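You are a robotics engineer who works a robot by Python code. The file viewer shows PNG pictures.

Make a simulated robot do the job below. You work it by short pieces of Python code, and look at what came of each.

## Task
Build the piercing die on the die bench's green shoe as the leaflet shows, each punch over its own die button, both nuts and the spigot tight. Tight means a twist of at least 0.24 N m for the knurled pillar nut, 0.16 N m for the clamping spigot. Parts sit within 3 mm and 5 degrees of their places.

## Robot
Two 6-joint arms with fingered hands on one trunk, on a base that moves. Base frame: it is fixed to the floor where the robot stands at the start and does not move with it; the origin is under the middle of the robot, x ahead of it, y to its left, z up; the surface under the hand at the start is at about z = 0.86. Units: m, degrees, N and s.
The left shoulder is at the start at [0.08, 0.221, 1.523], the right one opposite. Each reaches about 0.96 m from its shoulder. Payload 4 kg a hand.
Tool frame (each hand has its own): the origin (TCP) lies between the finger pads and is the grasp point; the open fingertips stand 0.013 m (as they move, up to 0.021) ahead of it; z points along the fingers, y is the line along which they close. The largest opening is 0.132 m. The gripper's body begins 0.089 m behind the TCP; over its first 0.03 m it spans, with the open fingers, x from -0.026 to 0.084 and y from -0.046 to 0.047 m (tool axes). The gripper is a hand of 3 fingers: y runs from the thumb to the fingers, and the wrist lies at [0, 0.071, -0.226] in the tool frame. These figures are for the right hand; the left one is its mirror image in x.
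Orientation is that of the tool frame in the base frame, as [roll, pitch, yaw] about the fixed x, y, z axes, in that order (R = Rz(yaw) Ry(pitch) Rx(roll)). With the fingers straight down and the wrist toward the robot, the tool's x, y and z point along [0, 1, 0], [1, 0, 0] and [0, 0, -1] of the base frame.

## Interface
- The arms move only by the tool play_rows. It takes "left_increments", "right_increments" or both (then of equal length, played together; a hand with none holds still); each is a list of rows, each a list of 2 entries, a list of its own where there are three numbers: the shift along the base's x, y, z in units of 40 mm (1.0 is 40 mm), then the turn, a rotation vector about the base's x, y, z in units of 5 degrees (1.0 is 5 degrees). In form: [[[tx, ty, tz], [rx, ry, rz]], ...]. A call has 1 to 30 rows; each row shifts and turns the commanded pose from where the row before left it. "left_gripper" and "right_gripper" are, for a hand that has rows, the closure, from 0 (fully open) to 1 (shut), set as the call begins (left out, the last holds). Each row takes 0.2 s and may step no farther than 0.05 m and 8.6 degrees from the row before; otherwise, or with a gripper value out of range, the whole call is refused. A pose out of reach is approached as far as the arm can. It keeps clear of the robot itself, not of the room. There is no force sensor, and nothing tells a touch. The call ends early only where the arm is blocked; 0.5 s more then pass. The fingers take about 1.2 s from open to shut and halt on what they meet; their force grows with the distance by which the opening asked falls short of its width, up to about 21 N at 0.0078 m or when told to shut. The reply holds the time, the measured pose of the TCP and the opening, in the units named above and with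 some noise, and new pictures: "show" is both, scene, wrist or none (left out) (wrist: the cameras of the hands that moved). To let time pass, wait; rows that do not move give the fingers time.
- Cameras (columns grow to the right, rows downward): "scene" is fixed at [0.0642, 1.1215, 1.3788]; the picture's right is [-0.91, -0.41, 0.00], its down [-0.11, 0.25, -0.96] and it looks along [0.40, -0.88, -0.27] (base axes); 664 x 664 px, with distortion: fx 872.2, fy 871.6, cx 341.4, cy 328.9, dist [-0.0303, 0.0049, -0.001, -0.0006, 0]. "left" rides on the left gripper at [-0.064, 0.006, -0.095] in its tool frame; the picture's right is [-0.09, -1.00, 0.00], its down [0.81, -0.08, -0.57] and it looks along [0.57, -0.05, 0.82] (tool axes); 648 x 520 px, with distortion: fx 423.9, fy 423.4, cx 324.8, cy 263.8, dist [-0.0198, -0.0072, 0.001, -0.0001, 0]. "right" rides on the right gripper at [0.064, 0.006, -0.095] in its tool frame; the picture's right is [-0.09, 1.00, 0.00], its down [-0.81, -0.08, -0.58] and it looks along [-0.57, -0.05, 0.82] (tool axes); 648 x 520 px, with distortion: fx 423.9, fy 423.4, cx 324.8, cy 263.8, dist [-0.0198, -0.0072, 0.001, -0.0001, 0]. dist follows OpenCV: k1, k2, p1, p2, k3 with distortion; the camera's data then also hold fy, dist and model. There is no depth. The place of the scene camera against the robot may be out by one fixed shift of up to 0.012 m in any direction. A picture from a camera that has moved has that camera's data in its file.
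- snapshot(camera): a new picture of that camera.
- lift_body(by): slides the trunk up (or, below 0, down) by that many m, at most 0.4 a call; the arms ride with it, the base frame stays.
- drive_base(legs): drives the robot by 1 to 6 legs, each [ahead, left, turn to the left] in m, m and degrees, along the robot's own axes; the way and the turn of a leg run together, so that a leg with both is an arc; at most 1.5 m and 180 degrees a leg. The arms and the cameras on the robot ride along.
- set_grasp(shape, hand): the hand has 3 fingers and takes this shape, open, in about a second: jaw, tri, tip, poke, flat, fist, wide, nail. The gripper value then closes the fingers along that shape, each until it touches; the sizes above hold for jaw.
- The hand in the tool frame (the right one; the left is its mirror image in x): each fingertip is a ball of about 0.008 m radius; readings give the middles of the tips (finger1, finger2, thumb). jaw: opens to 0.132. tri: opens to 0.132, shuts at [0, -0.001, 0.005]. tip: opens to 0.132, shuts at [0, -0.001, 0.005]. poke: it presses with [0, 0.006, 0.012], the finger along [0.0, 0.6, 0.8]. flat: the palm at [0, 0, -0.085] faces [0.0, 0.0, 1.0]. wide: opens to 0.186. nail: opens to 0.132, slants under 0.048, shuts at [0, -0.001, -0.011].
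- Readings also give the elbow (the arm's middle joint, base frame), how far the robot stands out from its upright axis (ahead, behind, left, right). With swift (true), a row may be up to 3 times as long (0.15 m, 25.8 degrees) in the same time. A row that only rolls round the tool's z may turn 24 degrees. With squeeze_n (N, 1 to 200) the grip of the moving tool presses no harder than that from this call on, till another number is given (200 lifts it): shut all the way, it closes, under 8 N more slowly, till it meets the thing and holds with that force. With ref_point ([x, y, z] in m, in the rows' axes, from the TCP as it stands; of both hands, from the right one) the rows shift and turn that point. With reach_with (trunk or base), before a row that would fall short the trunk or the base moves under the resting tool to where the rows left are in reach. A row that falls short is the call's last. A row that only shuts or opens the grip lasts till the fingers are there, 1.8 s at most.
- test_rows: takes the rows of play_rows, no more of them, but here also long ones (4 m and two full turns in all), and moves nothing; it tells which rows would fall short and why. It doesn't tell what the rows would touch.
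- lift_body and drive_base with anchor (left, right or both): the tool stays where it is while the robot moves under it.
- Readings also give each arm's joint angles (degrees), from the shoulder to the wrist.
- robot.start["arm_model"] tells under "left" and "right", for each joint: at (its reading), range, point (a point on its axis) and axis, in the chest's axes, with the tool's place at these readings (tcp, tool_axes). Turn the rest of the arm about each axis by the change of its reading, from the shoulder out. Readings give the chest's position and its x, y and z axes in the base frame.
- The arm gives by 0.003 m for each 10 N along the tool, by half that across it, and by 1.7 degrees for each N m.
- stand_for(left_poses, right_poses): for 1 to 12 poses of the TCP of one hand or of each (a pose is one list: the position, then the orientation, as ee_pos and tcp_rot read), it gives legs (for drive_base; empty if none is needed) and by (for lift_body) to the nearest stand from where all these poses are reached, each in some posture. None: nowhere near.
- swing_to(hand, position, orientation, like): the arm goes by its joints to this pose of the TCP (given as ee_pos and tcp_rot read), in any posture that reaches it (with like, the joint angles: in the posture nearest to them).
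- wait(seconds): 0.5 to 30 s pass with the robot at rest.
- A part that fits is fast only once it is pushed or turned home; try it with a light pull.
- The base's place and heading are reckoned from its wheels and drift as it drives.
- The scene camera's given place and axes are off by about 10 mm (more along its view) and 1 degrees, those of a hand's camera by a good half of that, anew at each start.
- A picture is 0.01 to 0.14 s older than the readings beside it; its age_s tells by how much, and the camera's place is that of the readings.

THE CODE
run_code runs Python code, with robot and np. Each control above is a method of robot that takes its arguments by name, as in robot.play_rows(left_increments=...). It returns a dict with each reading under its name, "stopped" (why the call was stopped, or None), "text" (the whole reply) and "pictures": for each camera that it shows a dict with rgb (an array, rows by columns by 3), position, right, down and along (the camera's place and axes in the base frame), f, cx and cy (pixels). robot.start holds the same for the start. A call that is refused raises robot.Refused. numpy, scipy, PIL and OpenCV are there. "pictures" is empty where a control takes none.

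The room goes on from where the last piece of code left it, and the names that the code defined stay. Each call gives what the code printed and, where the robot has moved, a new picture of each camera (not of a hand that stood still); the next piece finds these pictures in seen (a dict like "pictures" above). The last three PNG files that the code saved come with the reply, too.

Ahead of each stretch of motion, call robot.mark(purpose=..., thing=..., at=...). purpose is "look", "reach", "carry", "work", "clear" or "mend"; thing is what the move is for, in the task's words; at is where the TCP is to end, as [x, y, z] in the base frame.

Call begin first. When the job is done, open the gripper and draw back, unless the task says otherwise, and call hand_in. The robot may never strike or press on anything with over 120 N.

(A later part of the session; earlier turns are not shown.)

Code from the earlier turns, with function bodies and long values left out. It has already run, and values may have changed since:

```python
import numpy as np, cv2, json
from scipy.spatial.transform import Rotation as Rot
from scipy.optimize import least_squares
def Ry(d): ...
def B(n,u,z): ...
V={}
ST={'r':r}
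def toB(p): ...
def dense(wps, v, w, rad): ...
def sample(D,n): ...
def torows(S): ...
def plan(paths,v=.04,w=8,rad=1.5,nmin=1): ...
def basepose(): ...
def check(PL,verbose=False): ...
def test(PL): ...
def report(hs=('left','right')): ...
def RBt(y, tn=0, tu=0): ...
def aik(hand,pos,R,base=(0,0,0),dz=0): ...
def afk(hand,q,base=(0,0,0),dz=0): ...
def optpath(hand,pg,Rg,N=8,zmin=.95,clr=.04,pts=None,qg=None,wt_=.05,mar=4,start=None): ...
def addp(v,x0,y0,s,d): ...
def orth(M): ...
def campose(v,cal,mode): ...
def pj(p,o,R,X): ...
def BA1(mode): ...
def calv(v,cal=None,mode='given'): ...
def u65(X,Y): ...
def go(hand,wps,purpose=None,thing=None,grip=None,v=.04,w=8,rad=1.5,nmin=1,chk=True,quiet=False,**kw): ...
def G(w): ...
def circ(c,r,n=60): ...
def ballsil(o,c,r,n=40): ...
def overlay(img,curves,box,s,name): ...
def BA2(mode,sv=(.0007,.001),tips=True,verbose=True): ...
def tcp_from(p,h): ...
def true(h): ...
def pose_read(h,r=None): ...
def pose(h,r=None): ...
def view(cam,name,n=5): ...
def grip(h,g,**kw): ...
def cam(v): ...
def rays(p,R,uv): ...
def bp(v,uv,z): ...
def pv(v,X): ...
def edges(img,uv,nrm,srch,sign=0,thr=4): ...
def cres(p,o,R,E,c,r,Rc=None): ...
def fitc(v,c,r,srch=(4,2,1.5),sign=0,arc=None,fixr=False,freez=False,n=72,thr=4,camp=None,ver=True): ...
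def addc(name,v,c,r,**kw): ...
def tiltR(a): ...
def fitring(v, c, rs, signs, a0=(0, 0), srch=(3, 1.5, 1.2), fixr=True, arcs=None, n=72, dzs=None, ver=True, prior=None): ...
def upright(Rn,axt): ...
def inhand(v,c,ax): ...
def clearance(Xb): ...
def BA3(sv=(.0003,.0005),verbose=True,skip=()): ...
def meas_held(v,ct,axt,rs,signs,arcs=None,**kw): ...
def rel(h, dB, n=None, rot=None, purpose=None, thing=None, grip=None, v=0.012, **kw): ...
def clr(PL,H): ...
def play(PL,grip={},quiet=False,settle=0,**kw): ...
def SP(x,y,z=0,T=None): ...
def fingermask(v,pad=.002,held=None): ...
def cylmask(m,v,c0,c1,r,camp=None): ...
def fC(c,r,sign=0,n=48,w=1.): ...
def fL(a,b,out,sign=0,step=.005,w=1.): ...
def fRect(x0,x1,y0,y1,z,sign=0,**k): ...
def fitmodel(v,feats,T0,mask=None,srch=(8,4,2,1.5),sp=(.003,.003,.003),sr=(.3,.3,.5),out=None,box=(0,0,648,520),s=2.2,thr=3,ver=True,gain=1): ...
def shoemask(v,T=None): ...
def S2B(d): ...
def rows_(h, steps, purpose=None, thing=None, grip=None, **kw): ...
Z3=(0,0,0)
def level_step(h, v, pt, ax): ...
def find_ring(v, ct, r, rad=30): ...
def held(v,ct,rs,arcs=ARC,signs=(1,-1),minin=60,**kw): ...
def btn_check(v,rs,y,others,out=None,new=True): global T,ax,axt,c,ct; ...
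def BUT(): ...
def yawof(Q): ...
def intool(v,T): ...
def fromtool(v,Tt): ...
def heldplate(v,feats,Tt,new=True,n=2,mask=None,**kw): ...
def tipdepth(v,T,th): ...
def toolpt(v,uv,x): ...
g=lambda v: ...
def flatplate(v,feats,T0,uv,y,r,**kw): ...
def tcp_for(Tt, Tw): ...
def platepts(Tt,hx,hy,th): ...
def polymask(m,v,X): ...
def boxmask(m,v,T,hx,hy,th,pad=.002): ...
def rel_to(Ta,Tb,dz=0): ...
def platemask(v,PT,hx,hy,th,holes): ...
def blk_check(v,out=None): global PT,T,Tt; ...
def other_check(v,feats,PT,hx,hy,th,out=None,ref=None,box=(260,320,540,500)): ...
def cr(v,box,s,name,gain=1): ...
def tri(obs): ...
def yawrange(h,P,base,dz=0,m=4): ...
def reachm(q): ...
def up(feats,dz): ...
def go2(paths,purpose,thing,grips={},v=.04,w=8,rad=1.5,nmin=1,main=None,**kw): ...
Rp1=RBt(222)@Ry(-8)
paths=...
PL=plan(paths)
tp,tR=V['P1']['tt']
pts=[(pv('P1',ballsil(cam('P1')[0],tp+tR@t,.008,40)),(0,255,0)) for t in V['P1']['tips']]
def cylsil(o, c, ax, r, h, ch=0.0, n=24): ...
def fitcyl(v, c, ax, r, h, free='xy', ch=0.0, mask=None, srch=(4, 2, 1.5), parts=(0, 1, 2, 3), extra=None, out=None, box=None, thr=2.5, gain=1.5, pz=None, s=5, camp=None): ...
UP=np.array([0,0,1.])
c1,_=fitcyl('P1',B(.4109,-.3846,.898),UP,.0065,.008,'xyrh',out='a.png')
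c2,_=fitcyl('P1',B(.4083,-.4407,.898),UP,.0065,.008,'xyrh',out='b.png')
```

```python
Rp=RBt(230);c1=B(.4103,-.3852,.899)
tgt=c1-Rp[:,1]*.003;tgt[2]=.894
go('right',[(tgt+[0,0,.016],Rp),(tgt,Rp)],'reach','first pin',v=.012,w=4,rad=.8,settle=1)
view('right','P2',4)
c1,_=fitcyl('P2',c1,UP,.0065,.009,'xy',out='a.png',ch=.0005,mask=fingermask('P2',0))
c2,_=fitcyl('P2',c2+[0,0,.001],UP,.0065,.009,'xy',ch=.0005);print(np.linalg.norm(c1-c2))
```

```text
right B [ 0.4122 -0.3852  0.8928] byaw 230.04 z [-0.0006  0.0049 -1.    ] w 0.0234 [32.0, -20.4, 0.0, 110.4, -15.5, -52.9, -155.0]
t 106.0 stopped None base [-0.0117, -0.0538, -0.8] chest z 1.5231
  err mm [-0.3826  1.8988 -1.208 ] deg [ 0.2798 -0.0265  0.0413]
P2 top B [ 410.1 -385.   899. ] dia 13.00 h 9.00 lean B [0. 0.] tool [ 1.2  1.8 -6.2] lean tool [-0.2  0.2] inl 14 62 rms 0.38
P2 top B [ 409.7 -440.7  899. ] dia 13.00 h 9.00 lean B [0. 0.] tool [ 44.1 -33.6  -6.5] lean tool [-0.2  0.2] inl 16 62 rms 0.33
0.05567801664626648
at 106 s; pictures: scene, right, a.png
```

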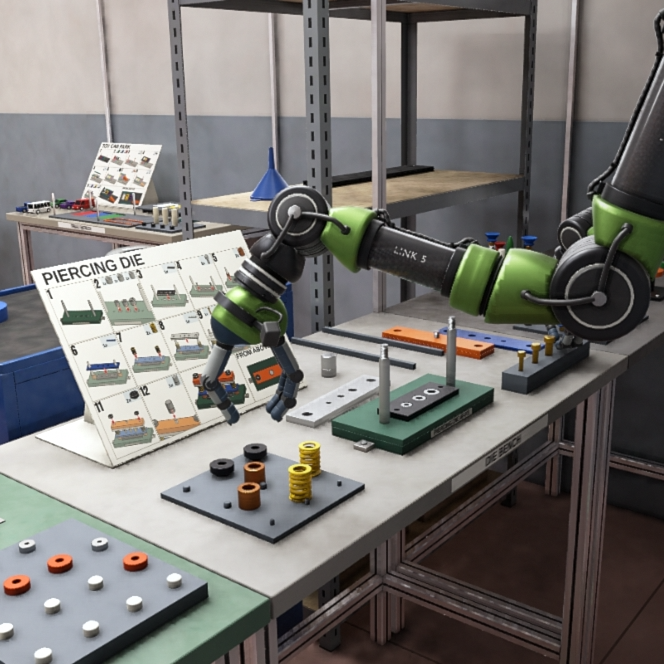

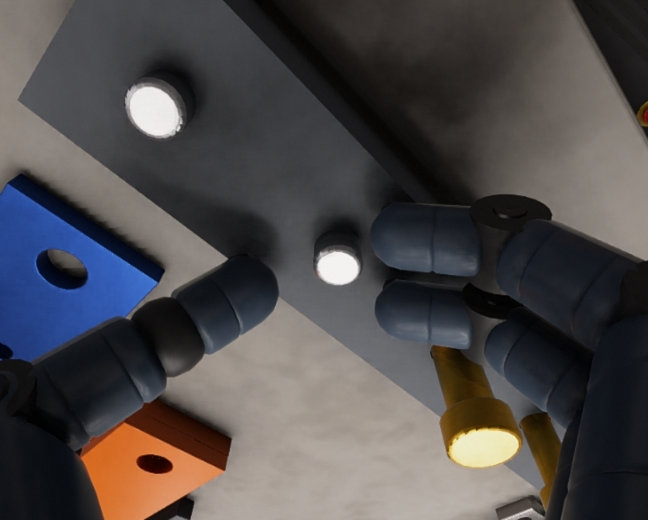

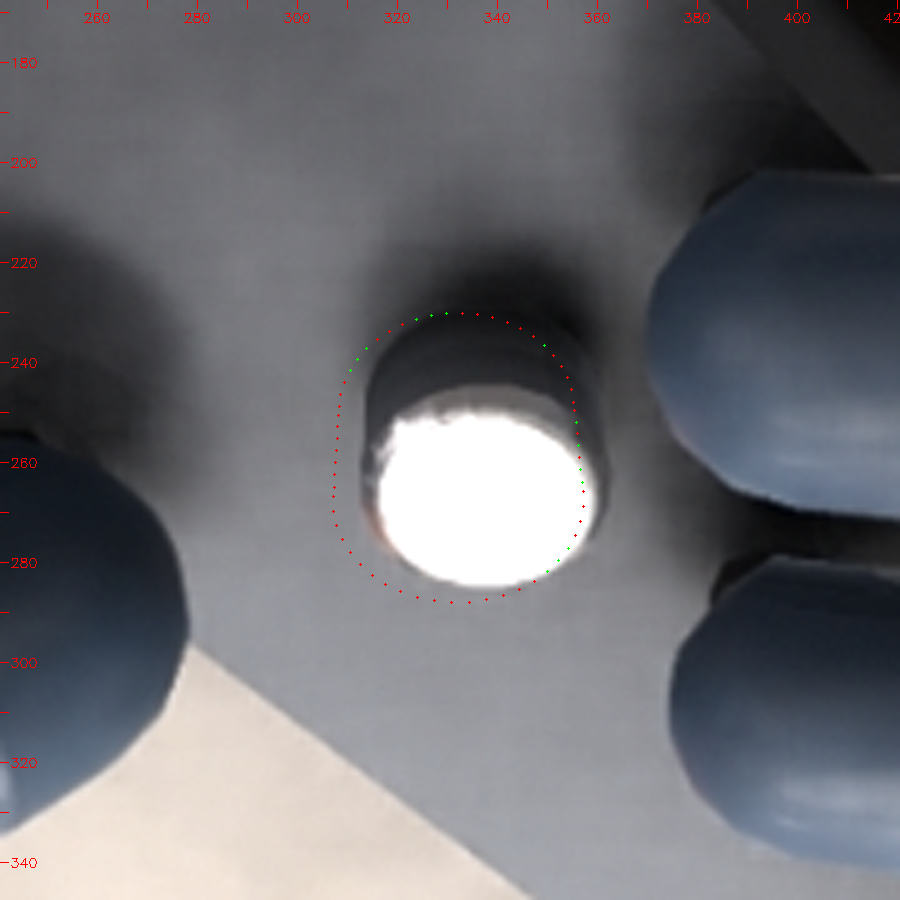

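```python
def blob(v,uv,thr=None):
    g=V[v]['rgb'].astype(float).mean(2);t=thr or g[int(uv[1]),int(uv[0])]*.75
    n,lab=cv2.connectedComponents((g>t).astype(np.uint8));m=lab==lab[int(uv[1]),int(uv[0])];ys,xs=np.nonzero(m);return np.array([xs.mean(),ys.mean()]),m.sum()
for v,a,b in(('P1',(332,218),(173,117)),('P2',(338,267),(155,110))):
    u1,n1=blob(v,a);u2,n2=blob(v,b);tp,tR=V[v]['tt']
    for z in(.897,.898,.899):
        X=bp(v,u1,z);Y=bp(v,u2,z);print(v,u1,n1,z,toB(X),tR.T@(X-tp)*1000,toB(Y),np.linalg.norm(X-Y))
print(tri([('P1',blob('P1',(332,218))[0]),('P2',blob('P2',(338,267))[0])]))
# block width check
for z in(.888,.89):
    a,b=bp('P2',(18.5,100),z),bp('P2',(150,198.5),z);c=bp('P2',(300,88.5),z);e=(b-a)/np.linalg.norm(b-a);print(z,np.cross(c-a,e)[2])
cr('P2',(200,0,420,220),4,'a.png',2)
```

```text
P1 [331.8305 217.5169] 708 0.897 [ 0.4114 -0.3843  0.897 ] [-2.7662  1.503  28.8984] [ 0.4093 -0.441   0.897 ] 0.05677270725612824
P1 [331.8305 217.5169] 708 0.898 [ 0.4108 -0.3848  0.898 ] [-2.17    1.5572 27.8057] [ 0.4087 -0.441   0.898 ] 0.05627320264932344
P1 [331.8305 217.5169] 708 0.899 [ 0.4102 -0.3852  0.899 ] [-1.5737  1.6114 26.713 ] [ 0.4082 -0.4409  0.899 ] 0.055773698042518624
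P2 [337.3597 267.7987] 1073 0.897 [ 0.4098 -0.3834  0.897 ] [ 0.1469  3.0512 -4.1975] [ 0.4076 -0.44    0.897 ] 0.05664406648491482
P2 [337.3597 267.7987] 1073 0.898 [ 0.4093 -0.3839  0.898 ] [ 0.8603  3.1019 -5.1997] [ 0.4071 -0.4399  0.898 ] 0.05602094591770569
P2 [337.3597 267.7987] 1073 0.899 [ 0.4088 -0.3844  0.899 ] [ 1.5737  3.1526 -6.2019] [ 0.4066 -0.4398  0.899 ] 0.055397825350496616
(array([ 0.4018, -0.3917,  0.9132]), [0.1, 0.1])
0.888 -0.04771942093676172
0.89 -0.04676411411180442
at 106 s; pictures: a.png
```

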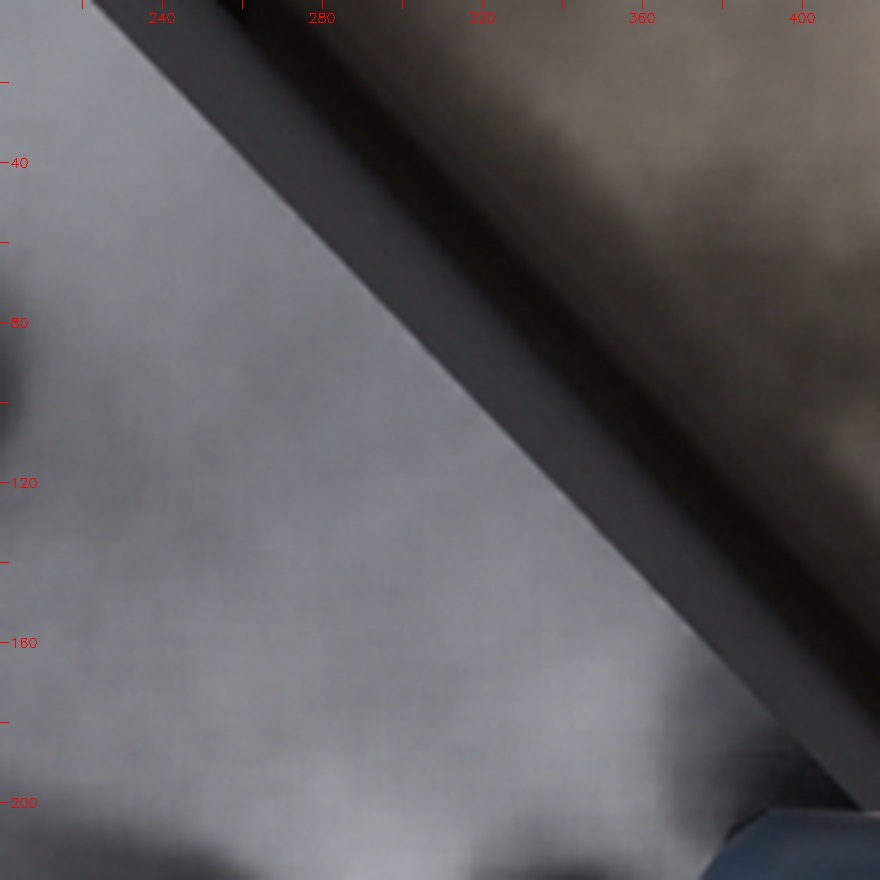

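```python
ex=toB(V['P2']['tt'][1][:,0])*.0011
rows_('right',[(ex+[0,0,-.002],Z3),((0,0,-.0022),Z3),(Z3,Z3)],'reach','first pin')
print(ST['r']['right_fingertips'])
grip('right',1,squeeze_n=5)
view('right','P3',3);cr('P3',(200,170,480,390),4,'a.png',1.8)
```

```text
cmd [-0.7065 -0.8431 -4.2037] moved [-0.2439 -1.1834 -3.6   ] now [ 409.9214 -388.3329  889.5   ] w 0.0234 t 106.8 None
[[0.0121, 0.02, -0.0102], [-0.0121, 0.0195, -0.0101], [0.0, -0.0212, -0.0122]]
w 0.0025 [[0.0123, 0.0085, -0.0105], [-0.0123, 0.0077, -0.0107], [-0.0002, -0.0108, -0.0124]] None 108.7
at 109 s; pictures: scene, right, a.png
```

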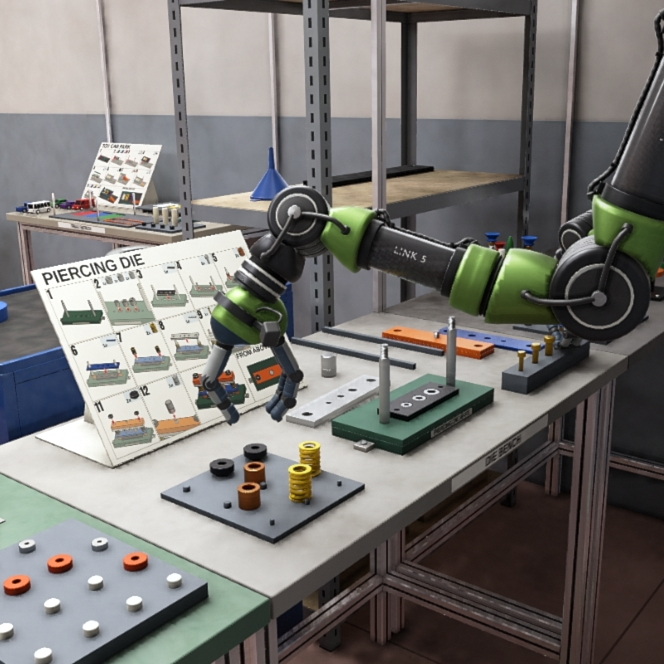

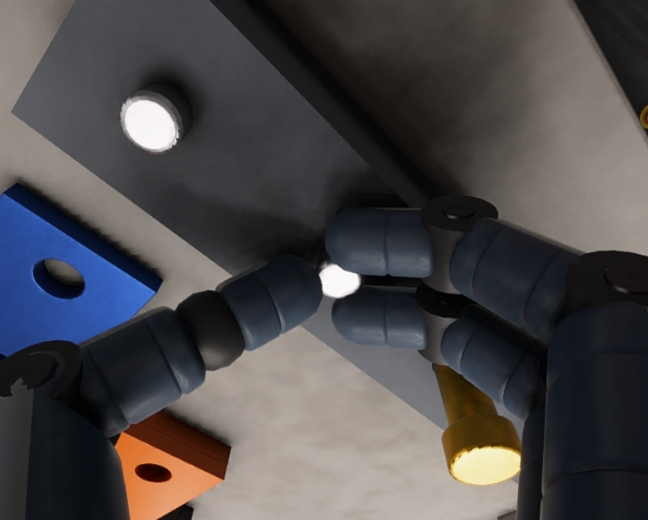

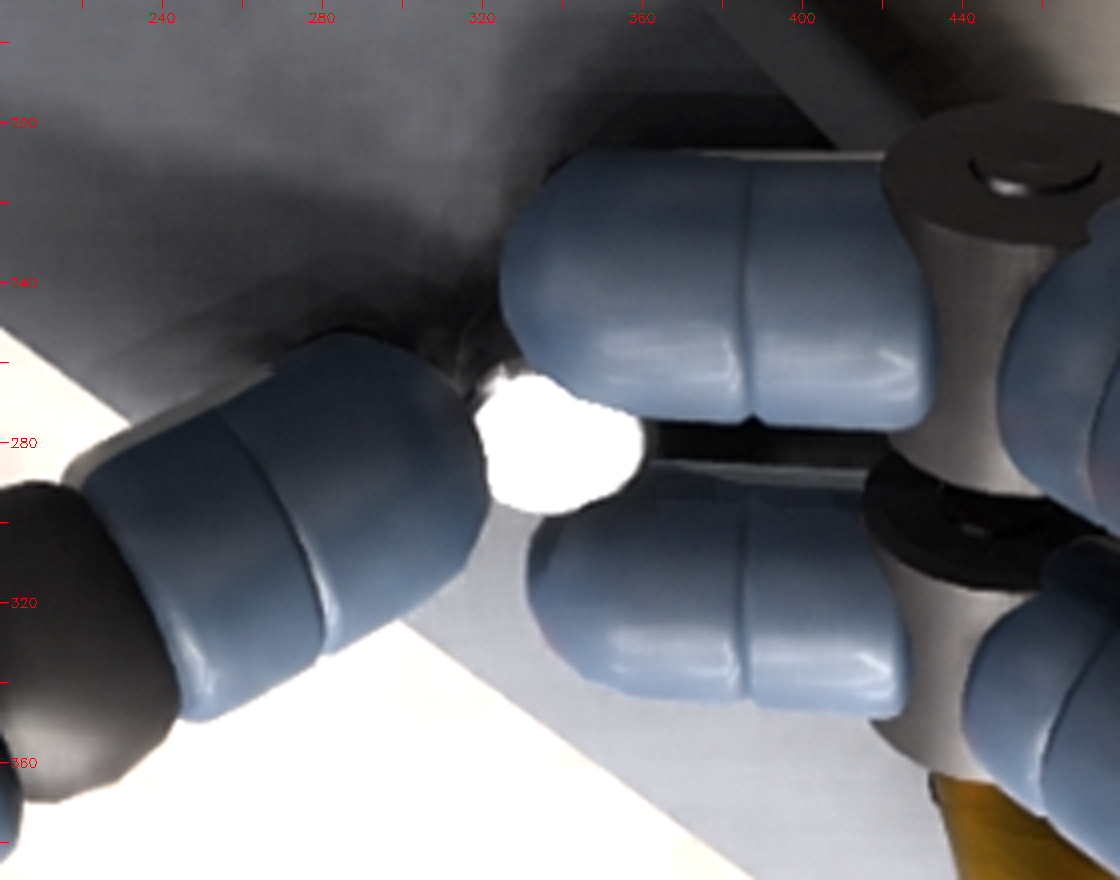

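```python
rows_('right',[((0,0,.004),Z3),((0,0,.006),Z3),(Z3,Z3)],'carry','first pin')
print(ST['r']['right_fingertips'])
view('right','P4',3);cr('P4',(200,170,480,390),4,'a.png',1.8);print(blob('P3',(338,285)),blob('P4',(338,282)))
```

```text
cmd [ 0.  0. 10.] moved [-1.4006  0.2971  9.5   ] now [ 409.1901 -387.371   898.8   ] w 0.0001 t 110.0 None
[[0.0125, 0.0066, -0.0116], [-0.012, 0.0066, -0.0119], [0.0, -0.0069, -0.0136]]
(array([338.0651, 281.1236]), np.int64(922)) (array([374.4602, 270.9196]), np.int64(2625))
at 110 s; pictures: scene, right, a.png
```

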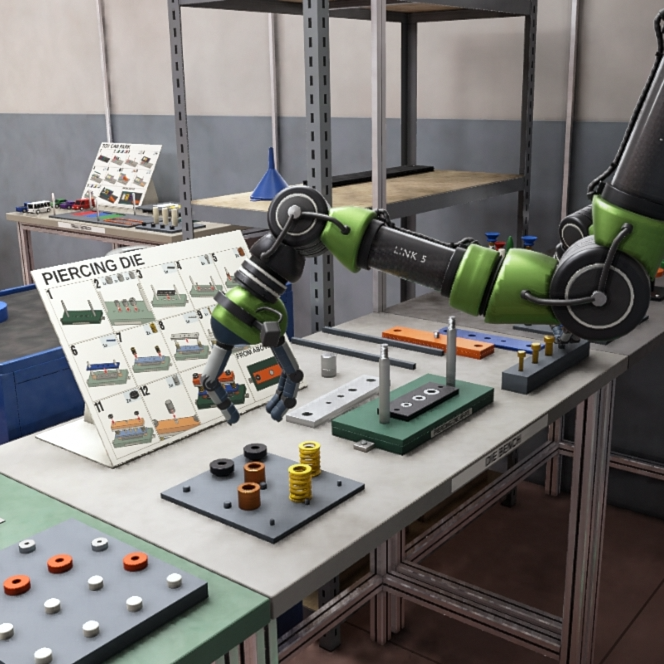

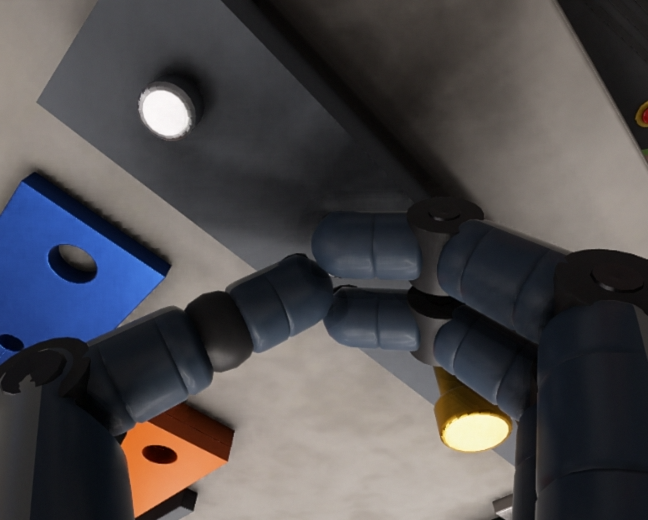

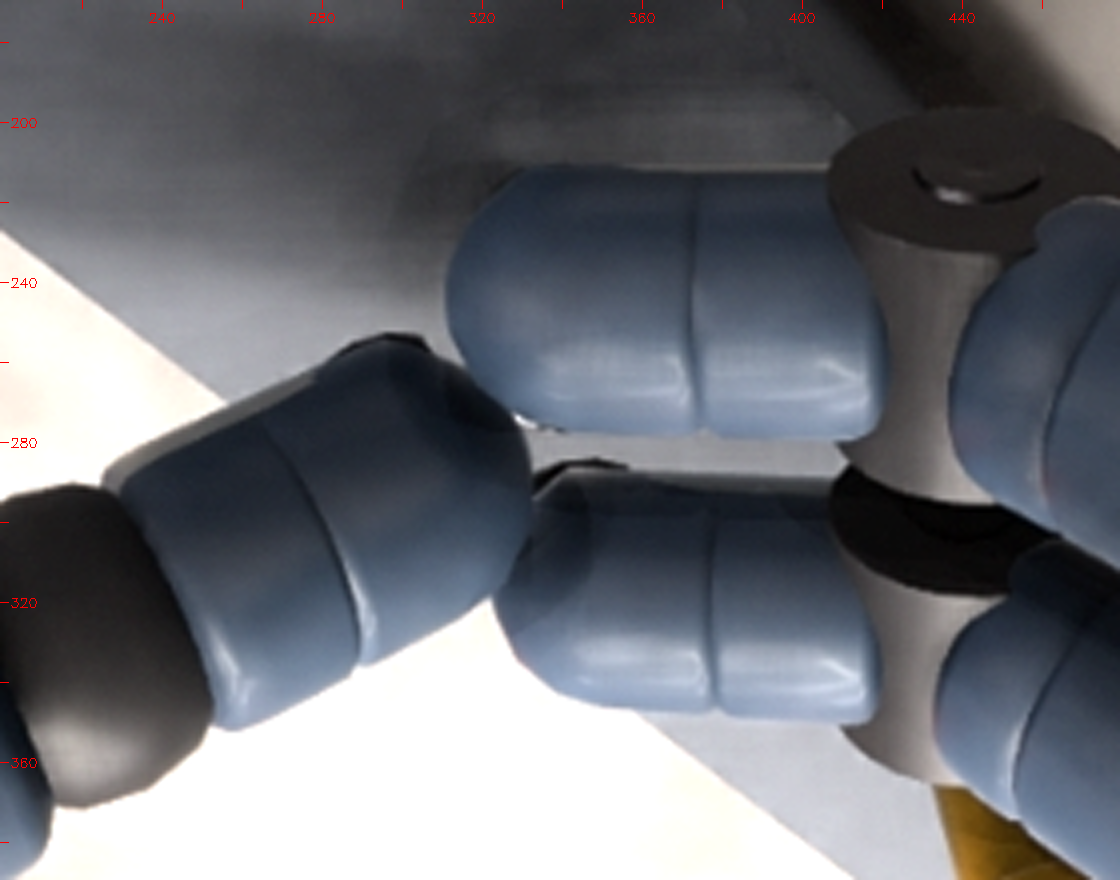

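```python
rows_('right',[(Z3,Z3),(Z3,Z3),((0,0,-.004),Z3),((0,0,-.005),Z3),((0,0,-.004),Z3),(Z3,Z3)],'mend','first pin',grip=G(.022))
print(ST['r']['right_fingertips'])
view('right','P5',3);cr('P5',(200,170,480,390),4,'a.png',1.8)
v='P5';u1,n1=blob(v,(338,282));u2,n2=blob(v,(150,122));tp,tR=V[v]['tt']
for z in(.897,.899):
    X=bp(v,u1,z);Y=bp(v,u2,z);print(v,u1,n1,z,toB(X),tR.T@(X-tp)*1000,toB(Y),np.linalg.norm(X-Y))
```

```text
cmd [  0.   0. -13.] moved [  1.4271  -1.3165 -10.1   ] now [ 410.6172 -388.6875  888.7   ] w 0.0223 t 112.5 None
[[0.0125, 0.0189, -0.011], [-0.0128, 0.0198, -0.0115], [0.0001, -0.0182, -0.0125]]
P5 [347.9843 284.3103] 1086 0.897 [ 0.4074 -0.3822  0.897 ] [-2.2546  5.5024 -8.5687] [ 0.4058 -0.4393  0.897 ] 0.057157113108197696
P5 [347.9843 284.3103] 1086 0.899 [ 0.4064 -0.3834  0.899 ] [ -0.7013   5.5523 -10.572 ] [ 0.4048 -0.4392  0.899 ] 0.055836931783350315
at 112 s; pictures: scene, right, a.png
```

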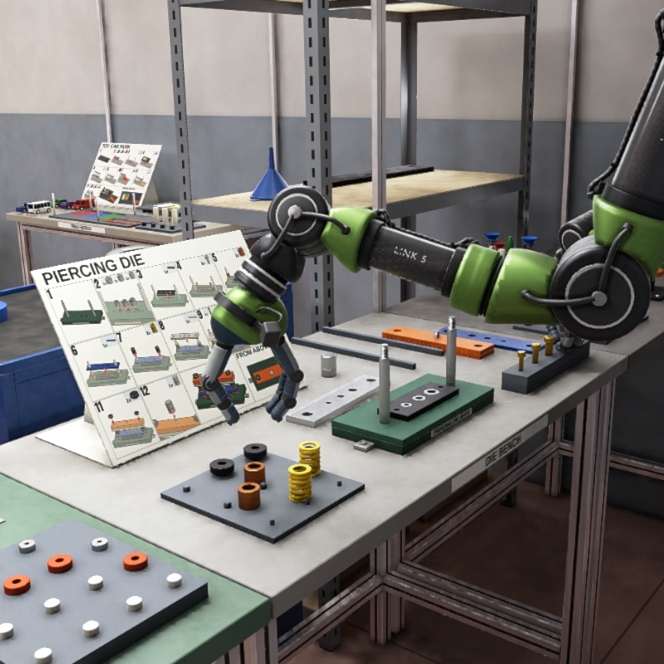

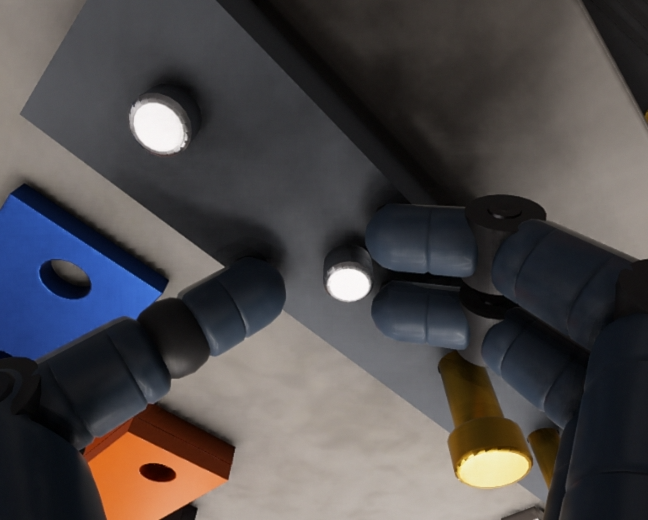

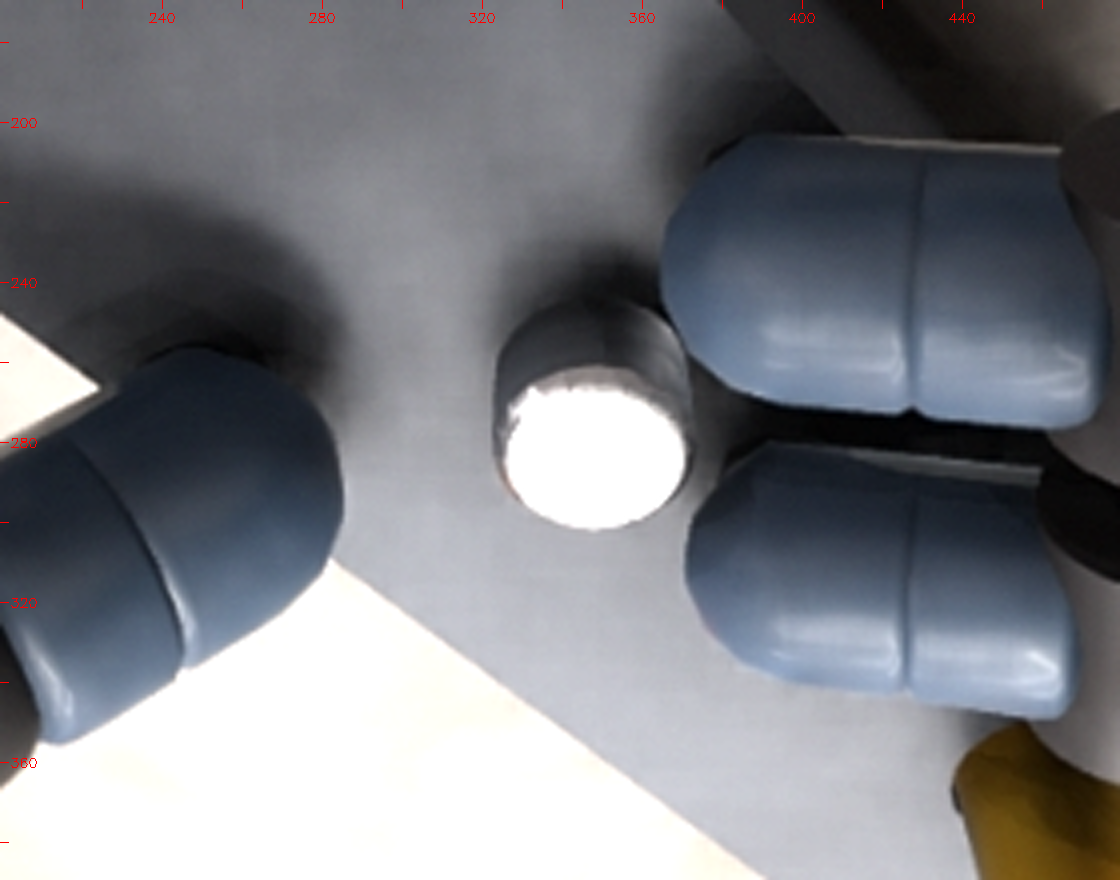

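```python
robot.mark(purpose='mend',thing='first pin',at=[float(x) for x in pose_read('right')[0]])
grip('right',1,squeeze_n=10);print(toB(pose_read('right')[0]))
view('right','P6',3);cr('P6',(250,190,430,350),6,'a.png',1.8)
```

```text
w 0.0032 [[0.0118, 0.0061, -0.0114], [-0.0121, 0.0082, -0.0111], [0.0001, -0.009, -0.0145]] None 114.0
[ 0.4102 -0.3885  0.8882]
at 114 s; pictures: scene, right, a.png
```

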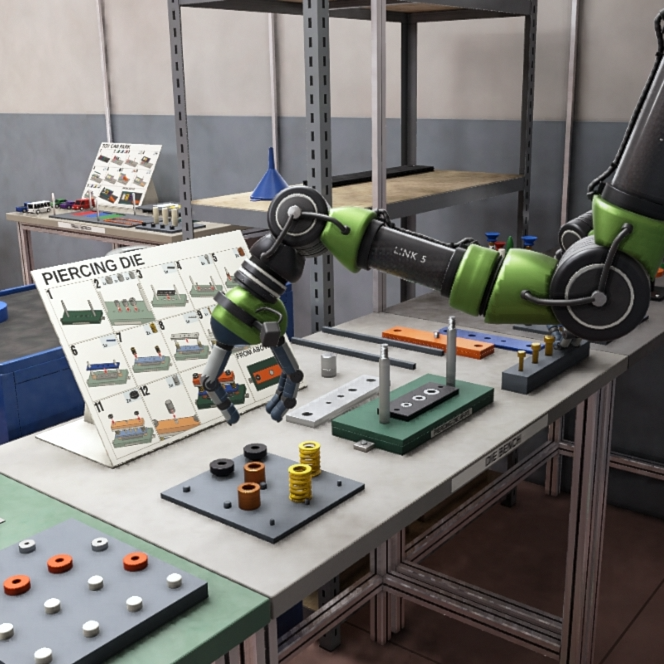

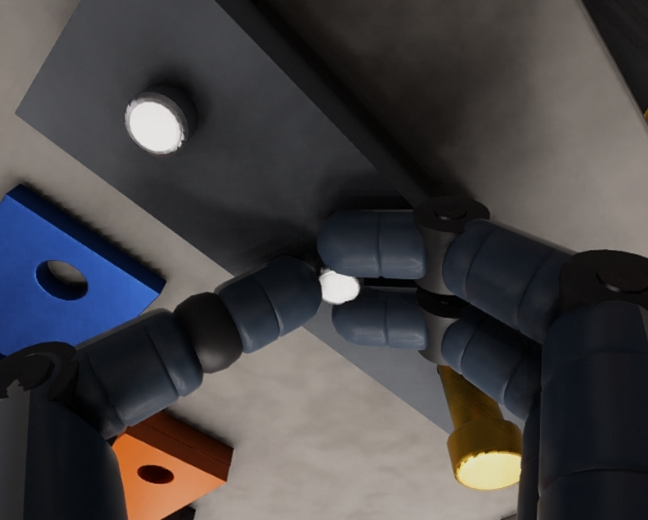

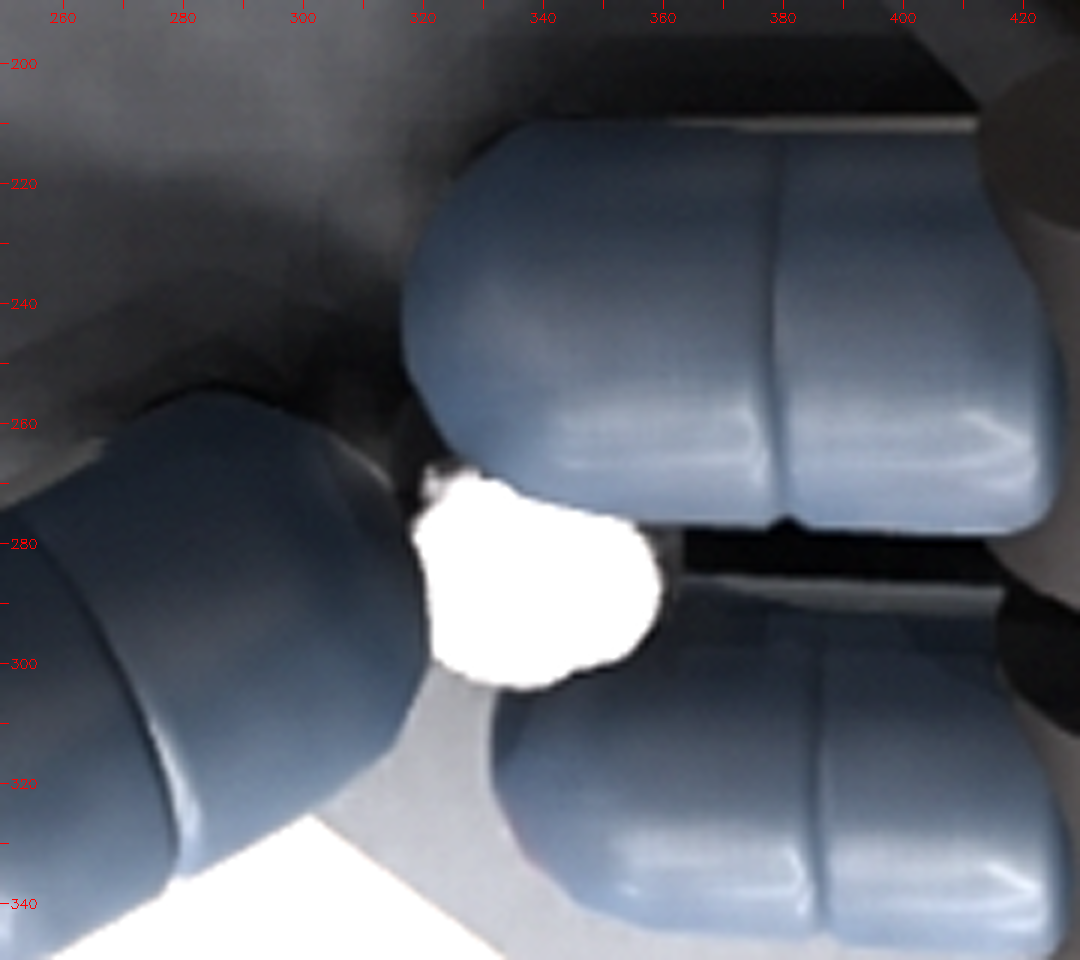

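```python
rows_('right',[((0,0,.003),Z3),((0,0,.004),Z3),(Z3,Z3)],'mend','first pin')
print(ST['r']['right_fingertips'])
view('right','P7',3);cr('P7',(250,190,430,350),6,'a.png',1.8)
```

```text
cmd [0. 0. 7.] moved [-0.616   1.8085  5.1   ] now [ 409.5447 -386.6751  893.3   ] w 0.0028 t 114.9 None
[[0.0118, 0.0061, -0.0114], [-0.0121, 0.0082, -0.0111], [0.0001, -0.009, -0.0145]]
at 115 s; pictures: scene, right, a.png
```

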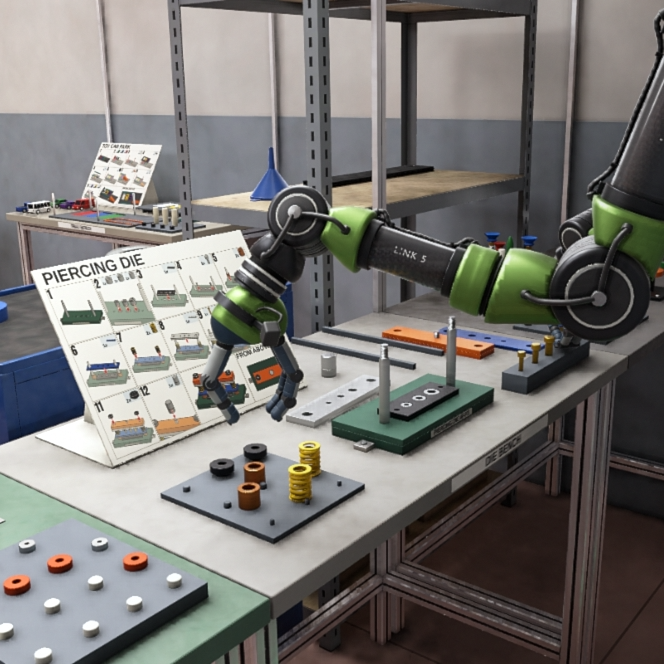

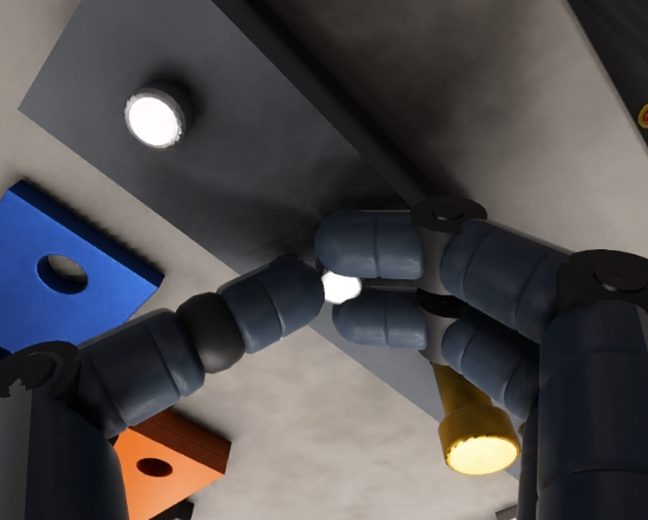

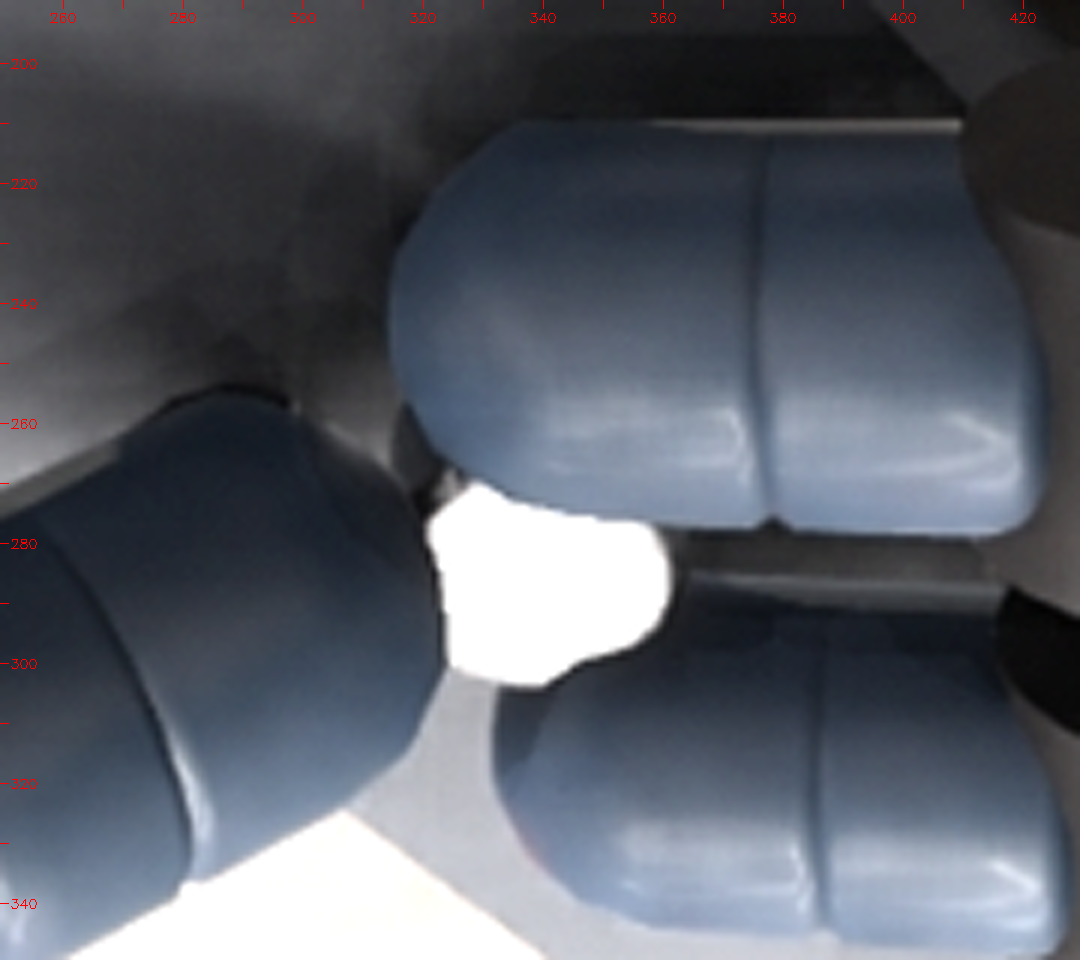

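```python
rows_('right',[((0,0,.005),Z3),((0,0,.006),Z3),(Z3,Z3)],'carry','first pin')
print(ST['r']['right_fingertips'])
view('right','P8',3);cr('P8',(250,170,430,350),6,'a.png',1.8)
```

```text
cmd [ 0.  0. 11.] moved [ 0.8996 -2.1542 11.    ] now [ 410.4444 -388.8293  904.3   ] w 0.0027 t 115.7 None
[[0.0118, 0.0061, -0.0114], [-0.0121, 0.0082, -0.0111], [0.0001, -0.009, -0.0145]]
at 116 s; pictures: scene, right, a.png
```

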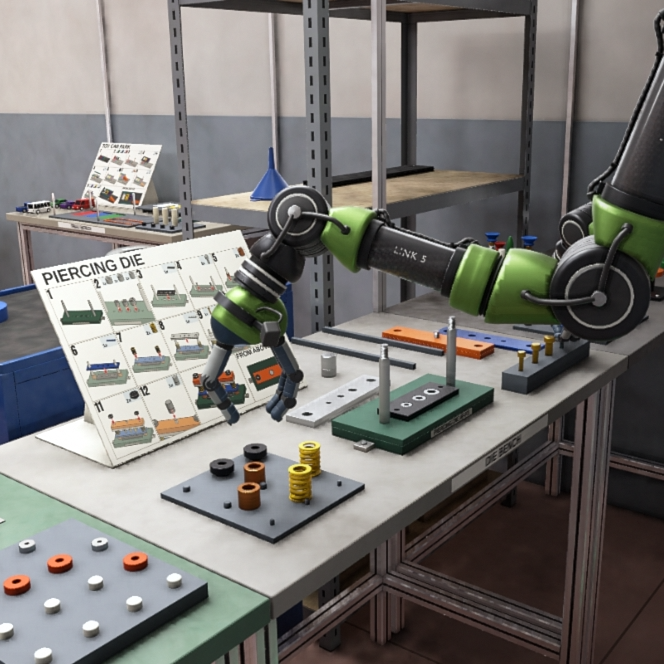

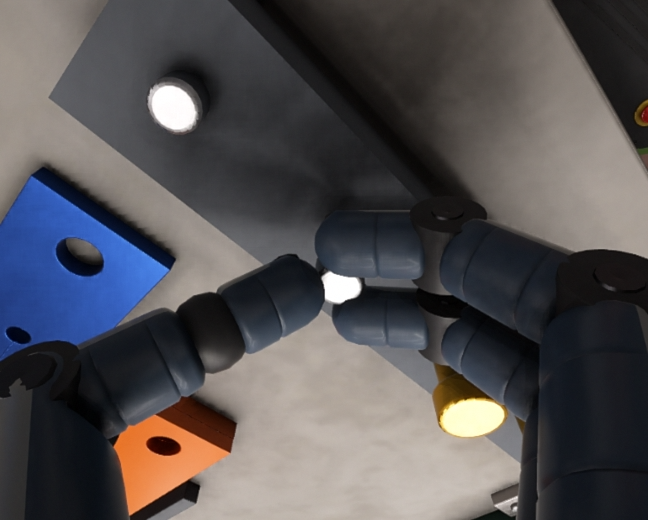

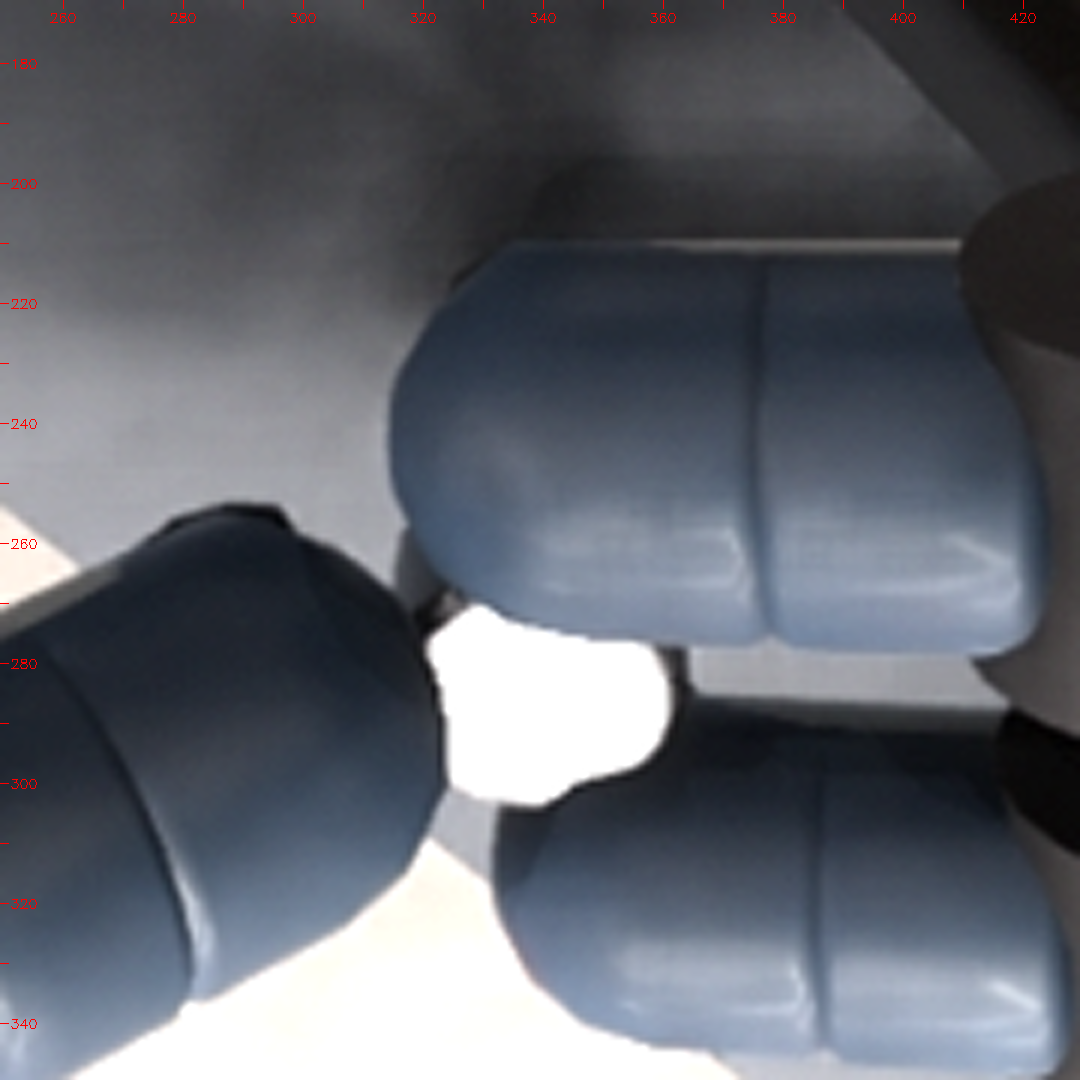

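```python
rows_('right',[((0,0,.007),Z3),((0,0,.008),Z3),((0,0,.005),Z3),(Z3,Z3)],'carry','first pin')
print(ST['r']['right_fingertips'])
view('right','P9',4);cr('P9',(250,130,430,330),5,'a.png',1.8)
view('scene','S31',12);cr('S31',(520,300,600,380),12,'b.png',1.5)
```

```text
cmd [ 0.  0. 20.] moved [-1.1124  1.2855 19.7   ] now [ 409.3319 -387.5438  924.    ] w 0.0 t 117.2 None
[[0.0117, 0.0028, -0.0122], [-0.013, 0.0037, -0.0123], [0.0001, -0.0048, -0.0146]]
at 117 s; pictures: scene, right, a.png, b.png
```

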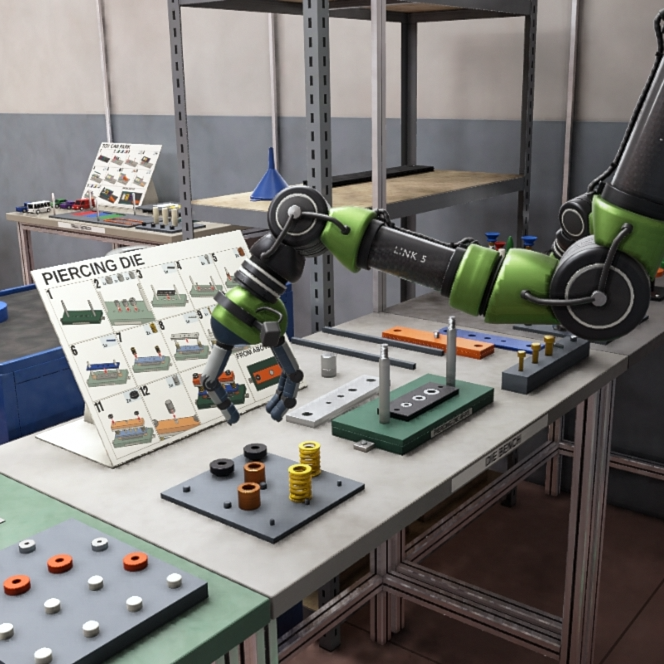

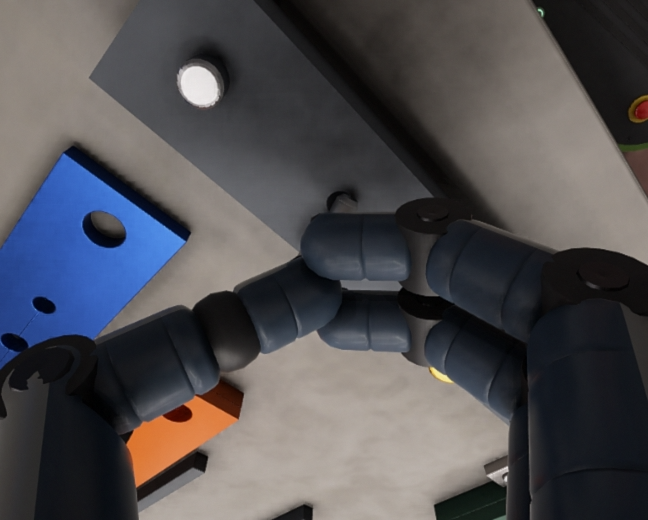

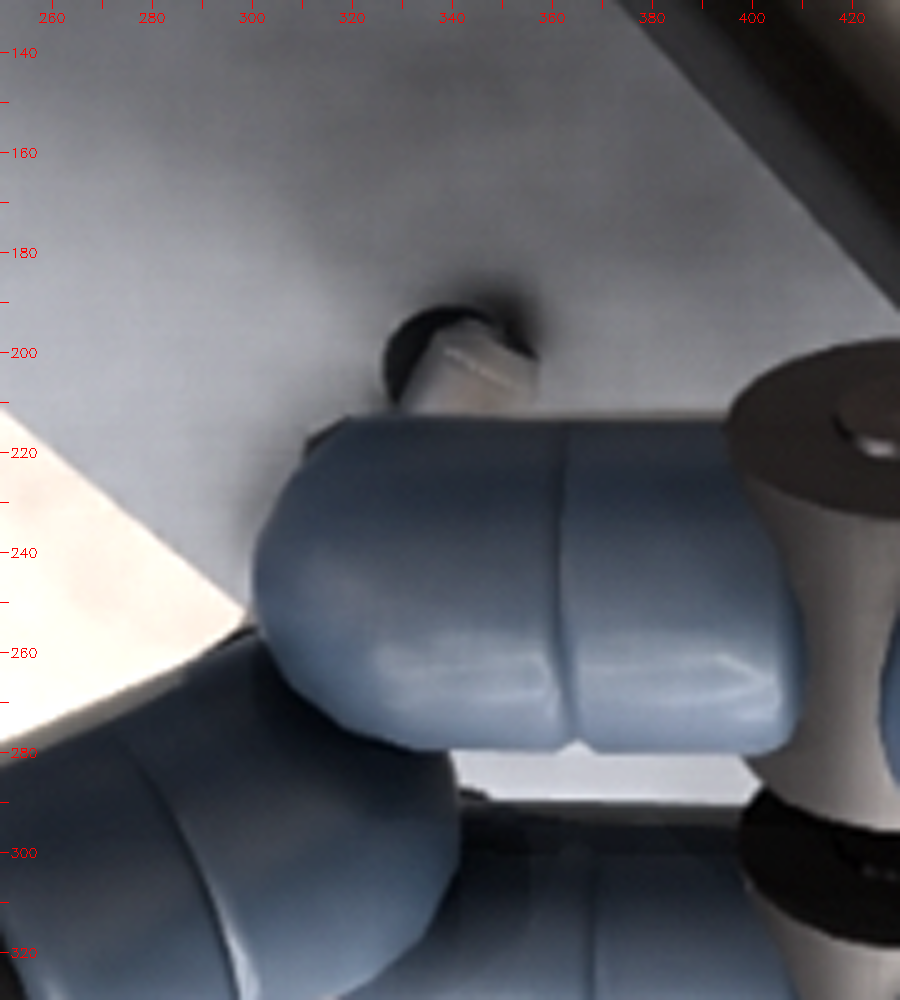

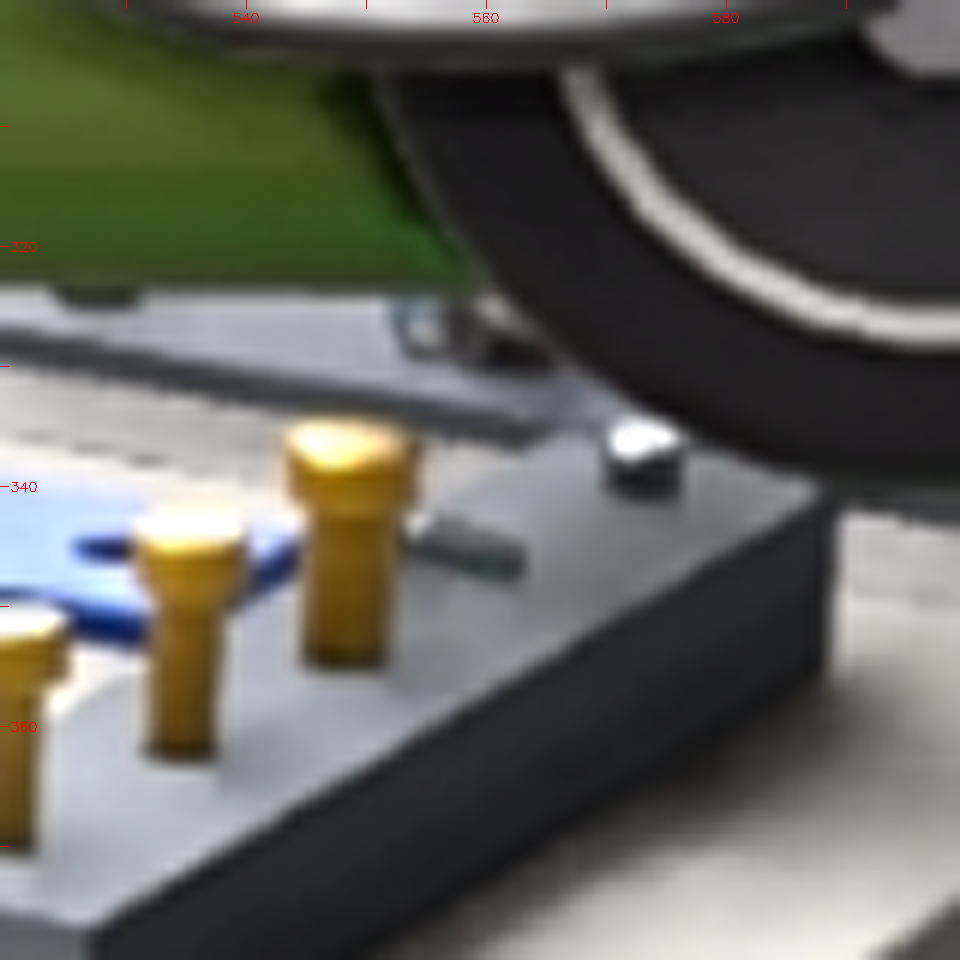

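```python
rows_('right',[((0,0,.008),Z3),((0,0,.008),Z3),(Z3,Z3)],'mend','first pin',grip=G(.045))
r=robot.set_grasp(shape='jaw',hand='right');ST['r']=r;print(r['right_fingertips'])
view('right','P10',5);cr('P10',(230,110,430,300),5,'a.png',1.6)
view('scene','S32',12);cr('S32',(520,300,600,380),12,'b.png',1.5)
```

```text
cmd [ 0.  0. 16.] moved [ 0.1772 -0.7801 16.1   ] now [ 409.5092 -388.324   940.1   ] w 0.0439 t 118.3 None
[[0.0111, 0.0703, 0.0066], [-0.0123, 0.071, 0.0058], [-0.0003, -0.0741, 0.005]]
at 119 s; pictures: scene, right, a.png, b.png
```

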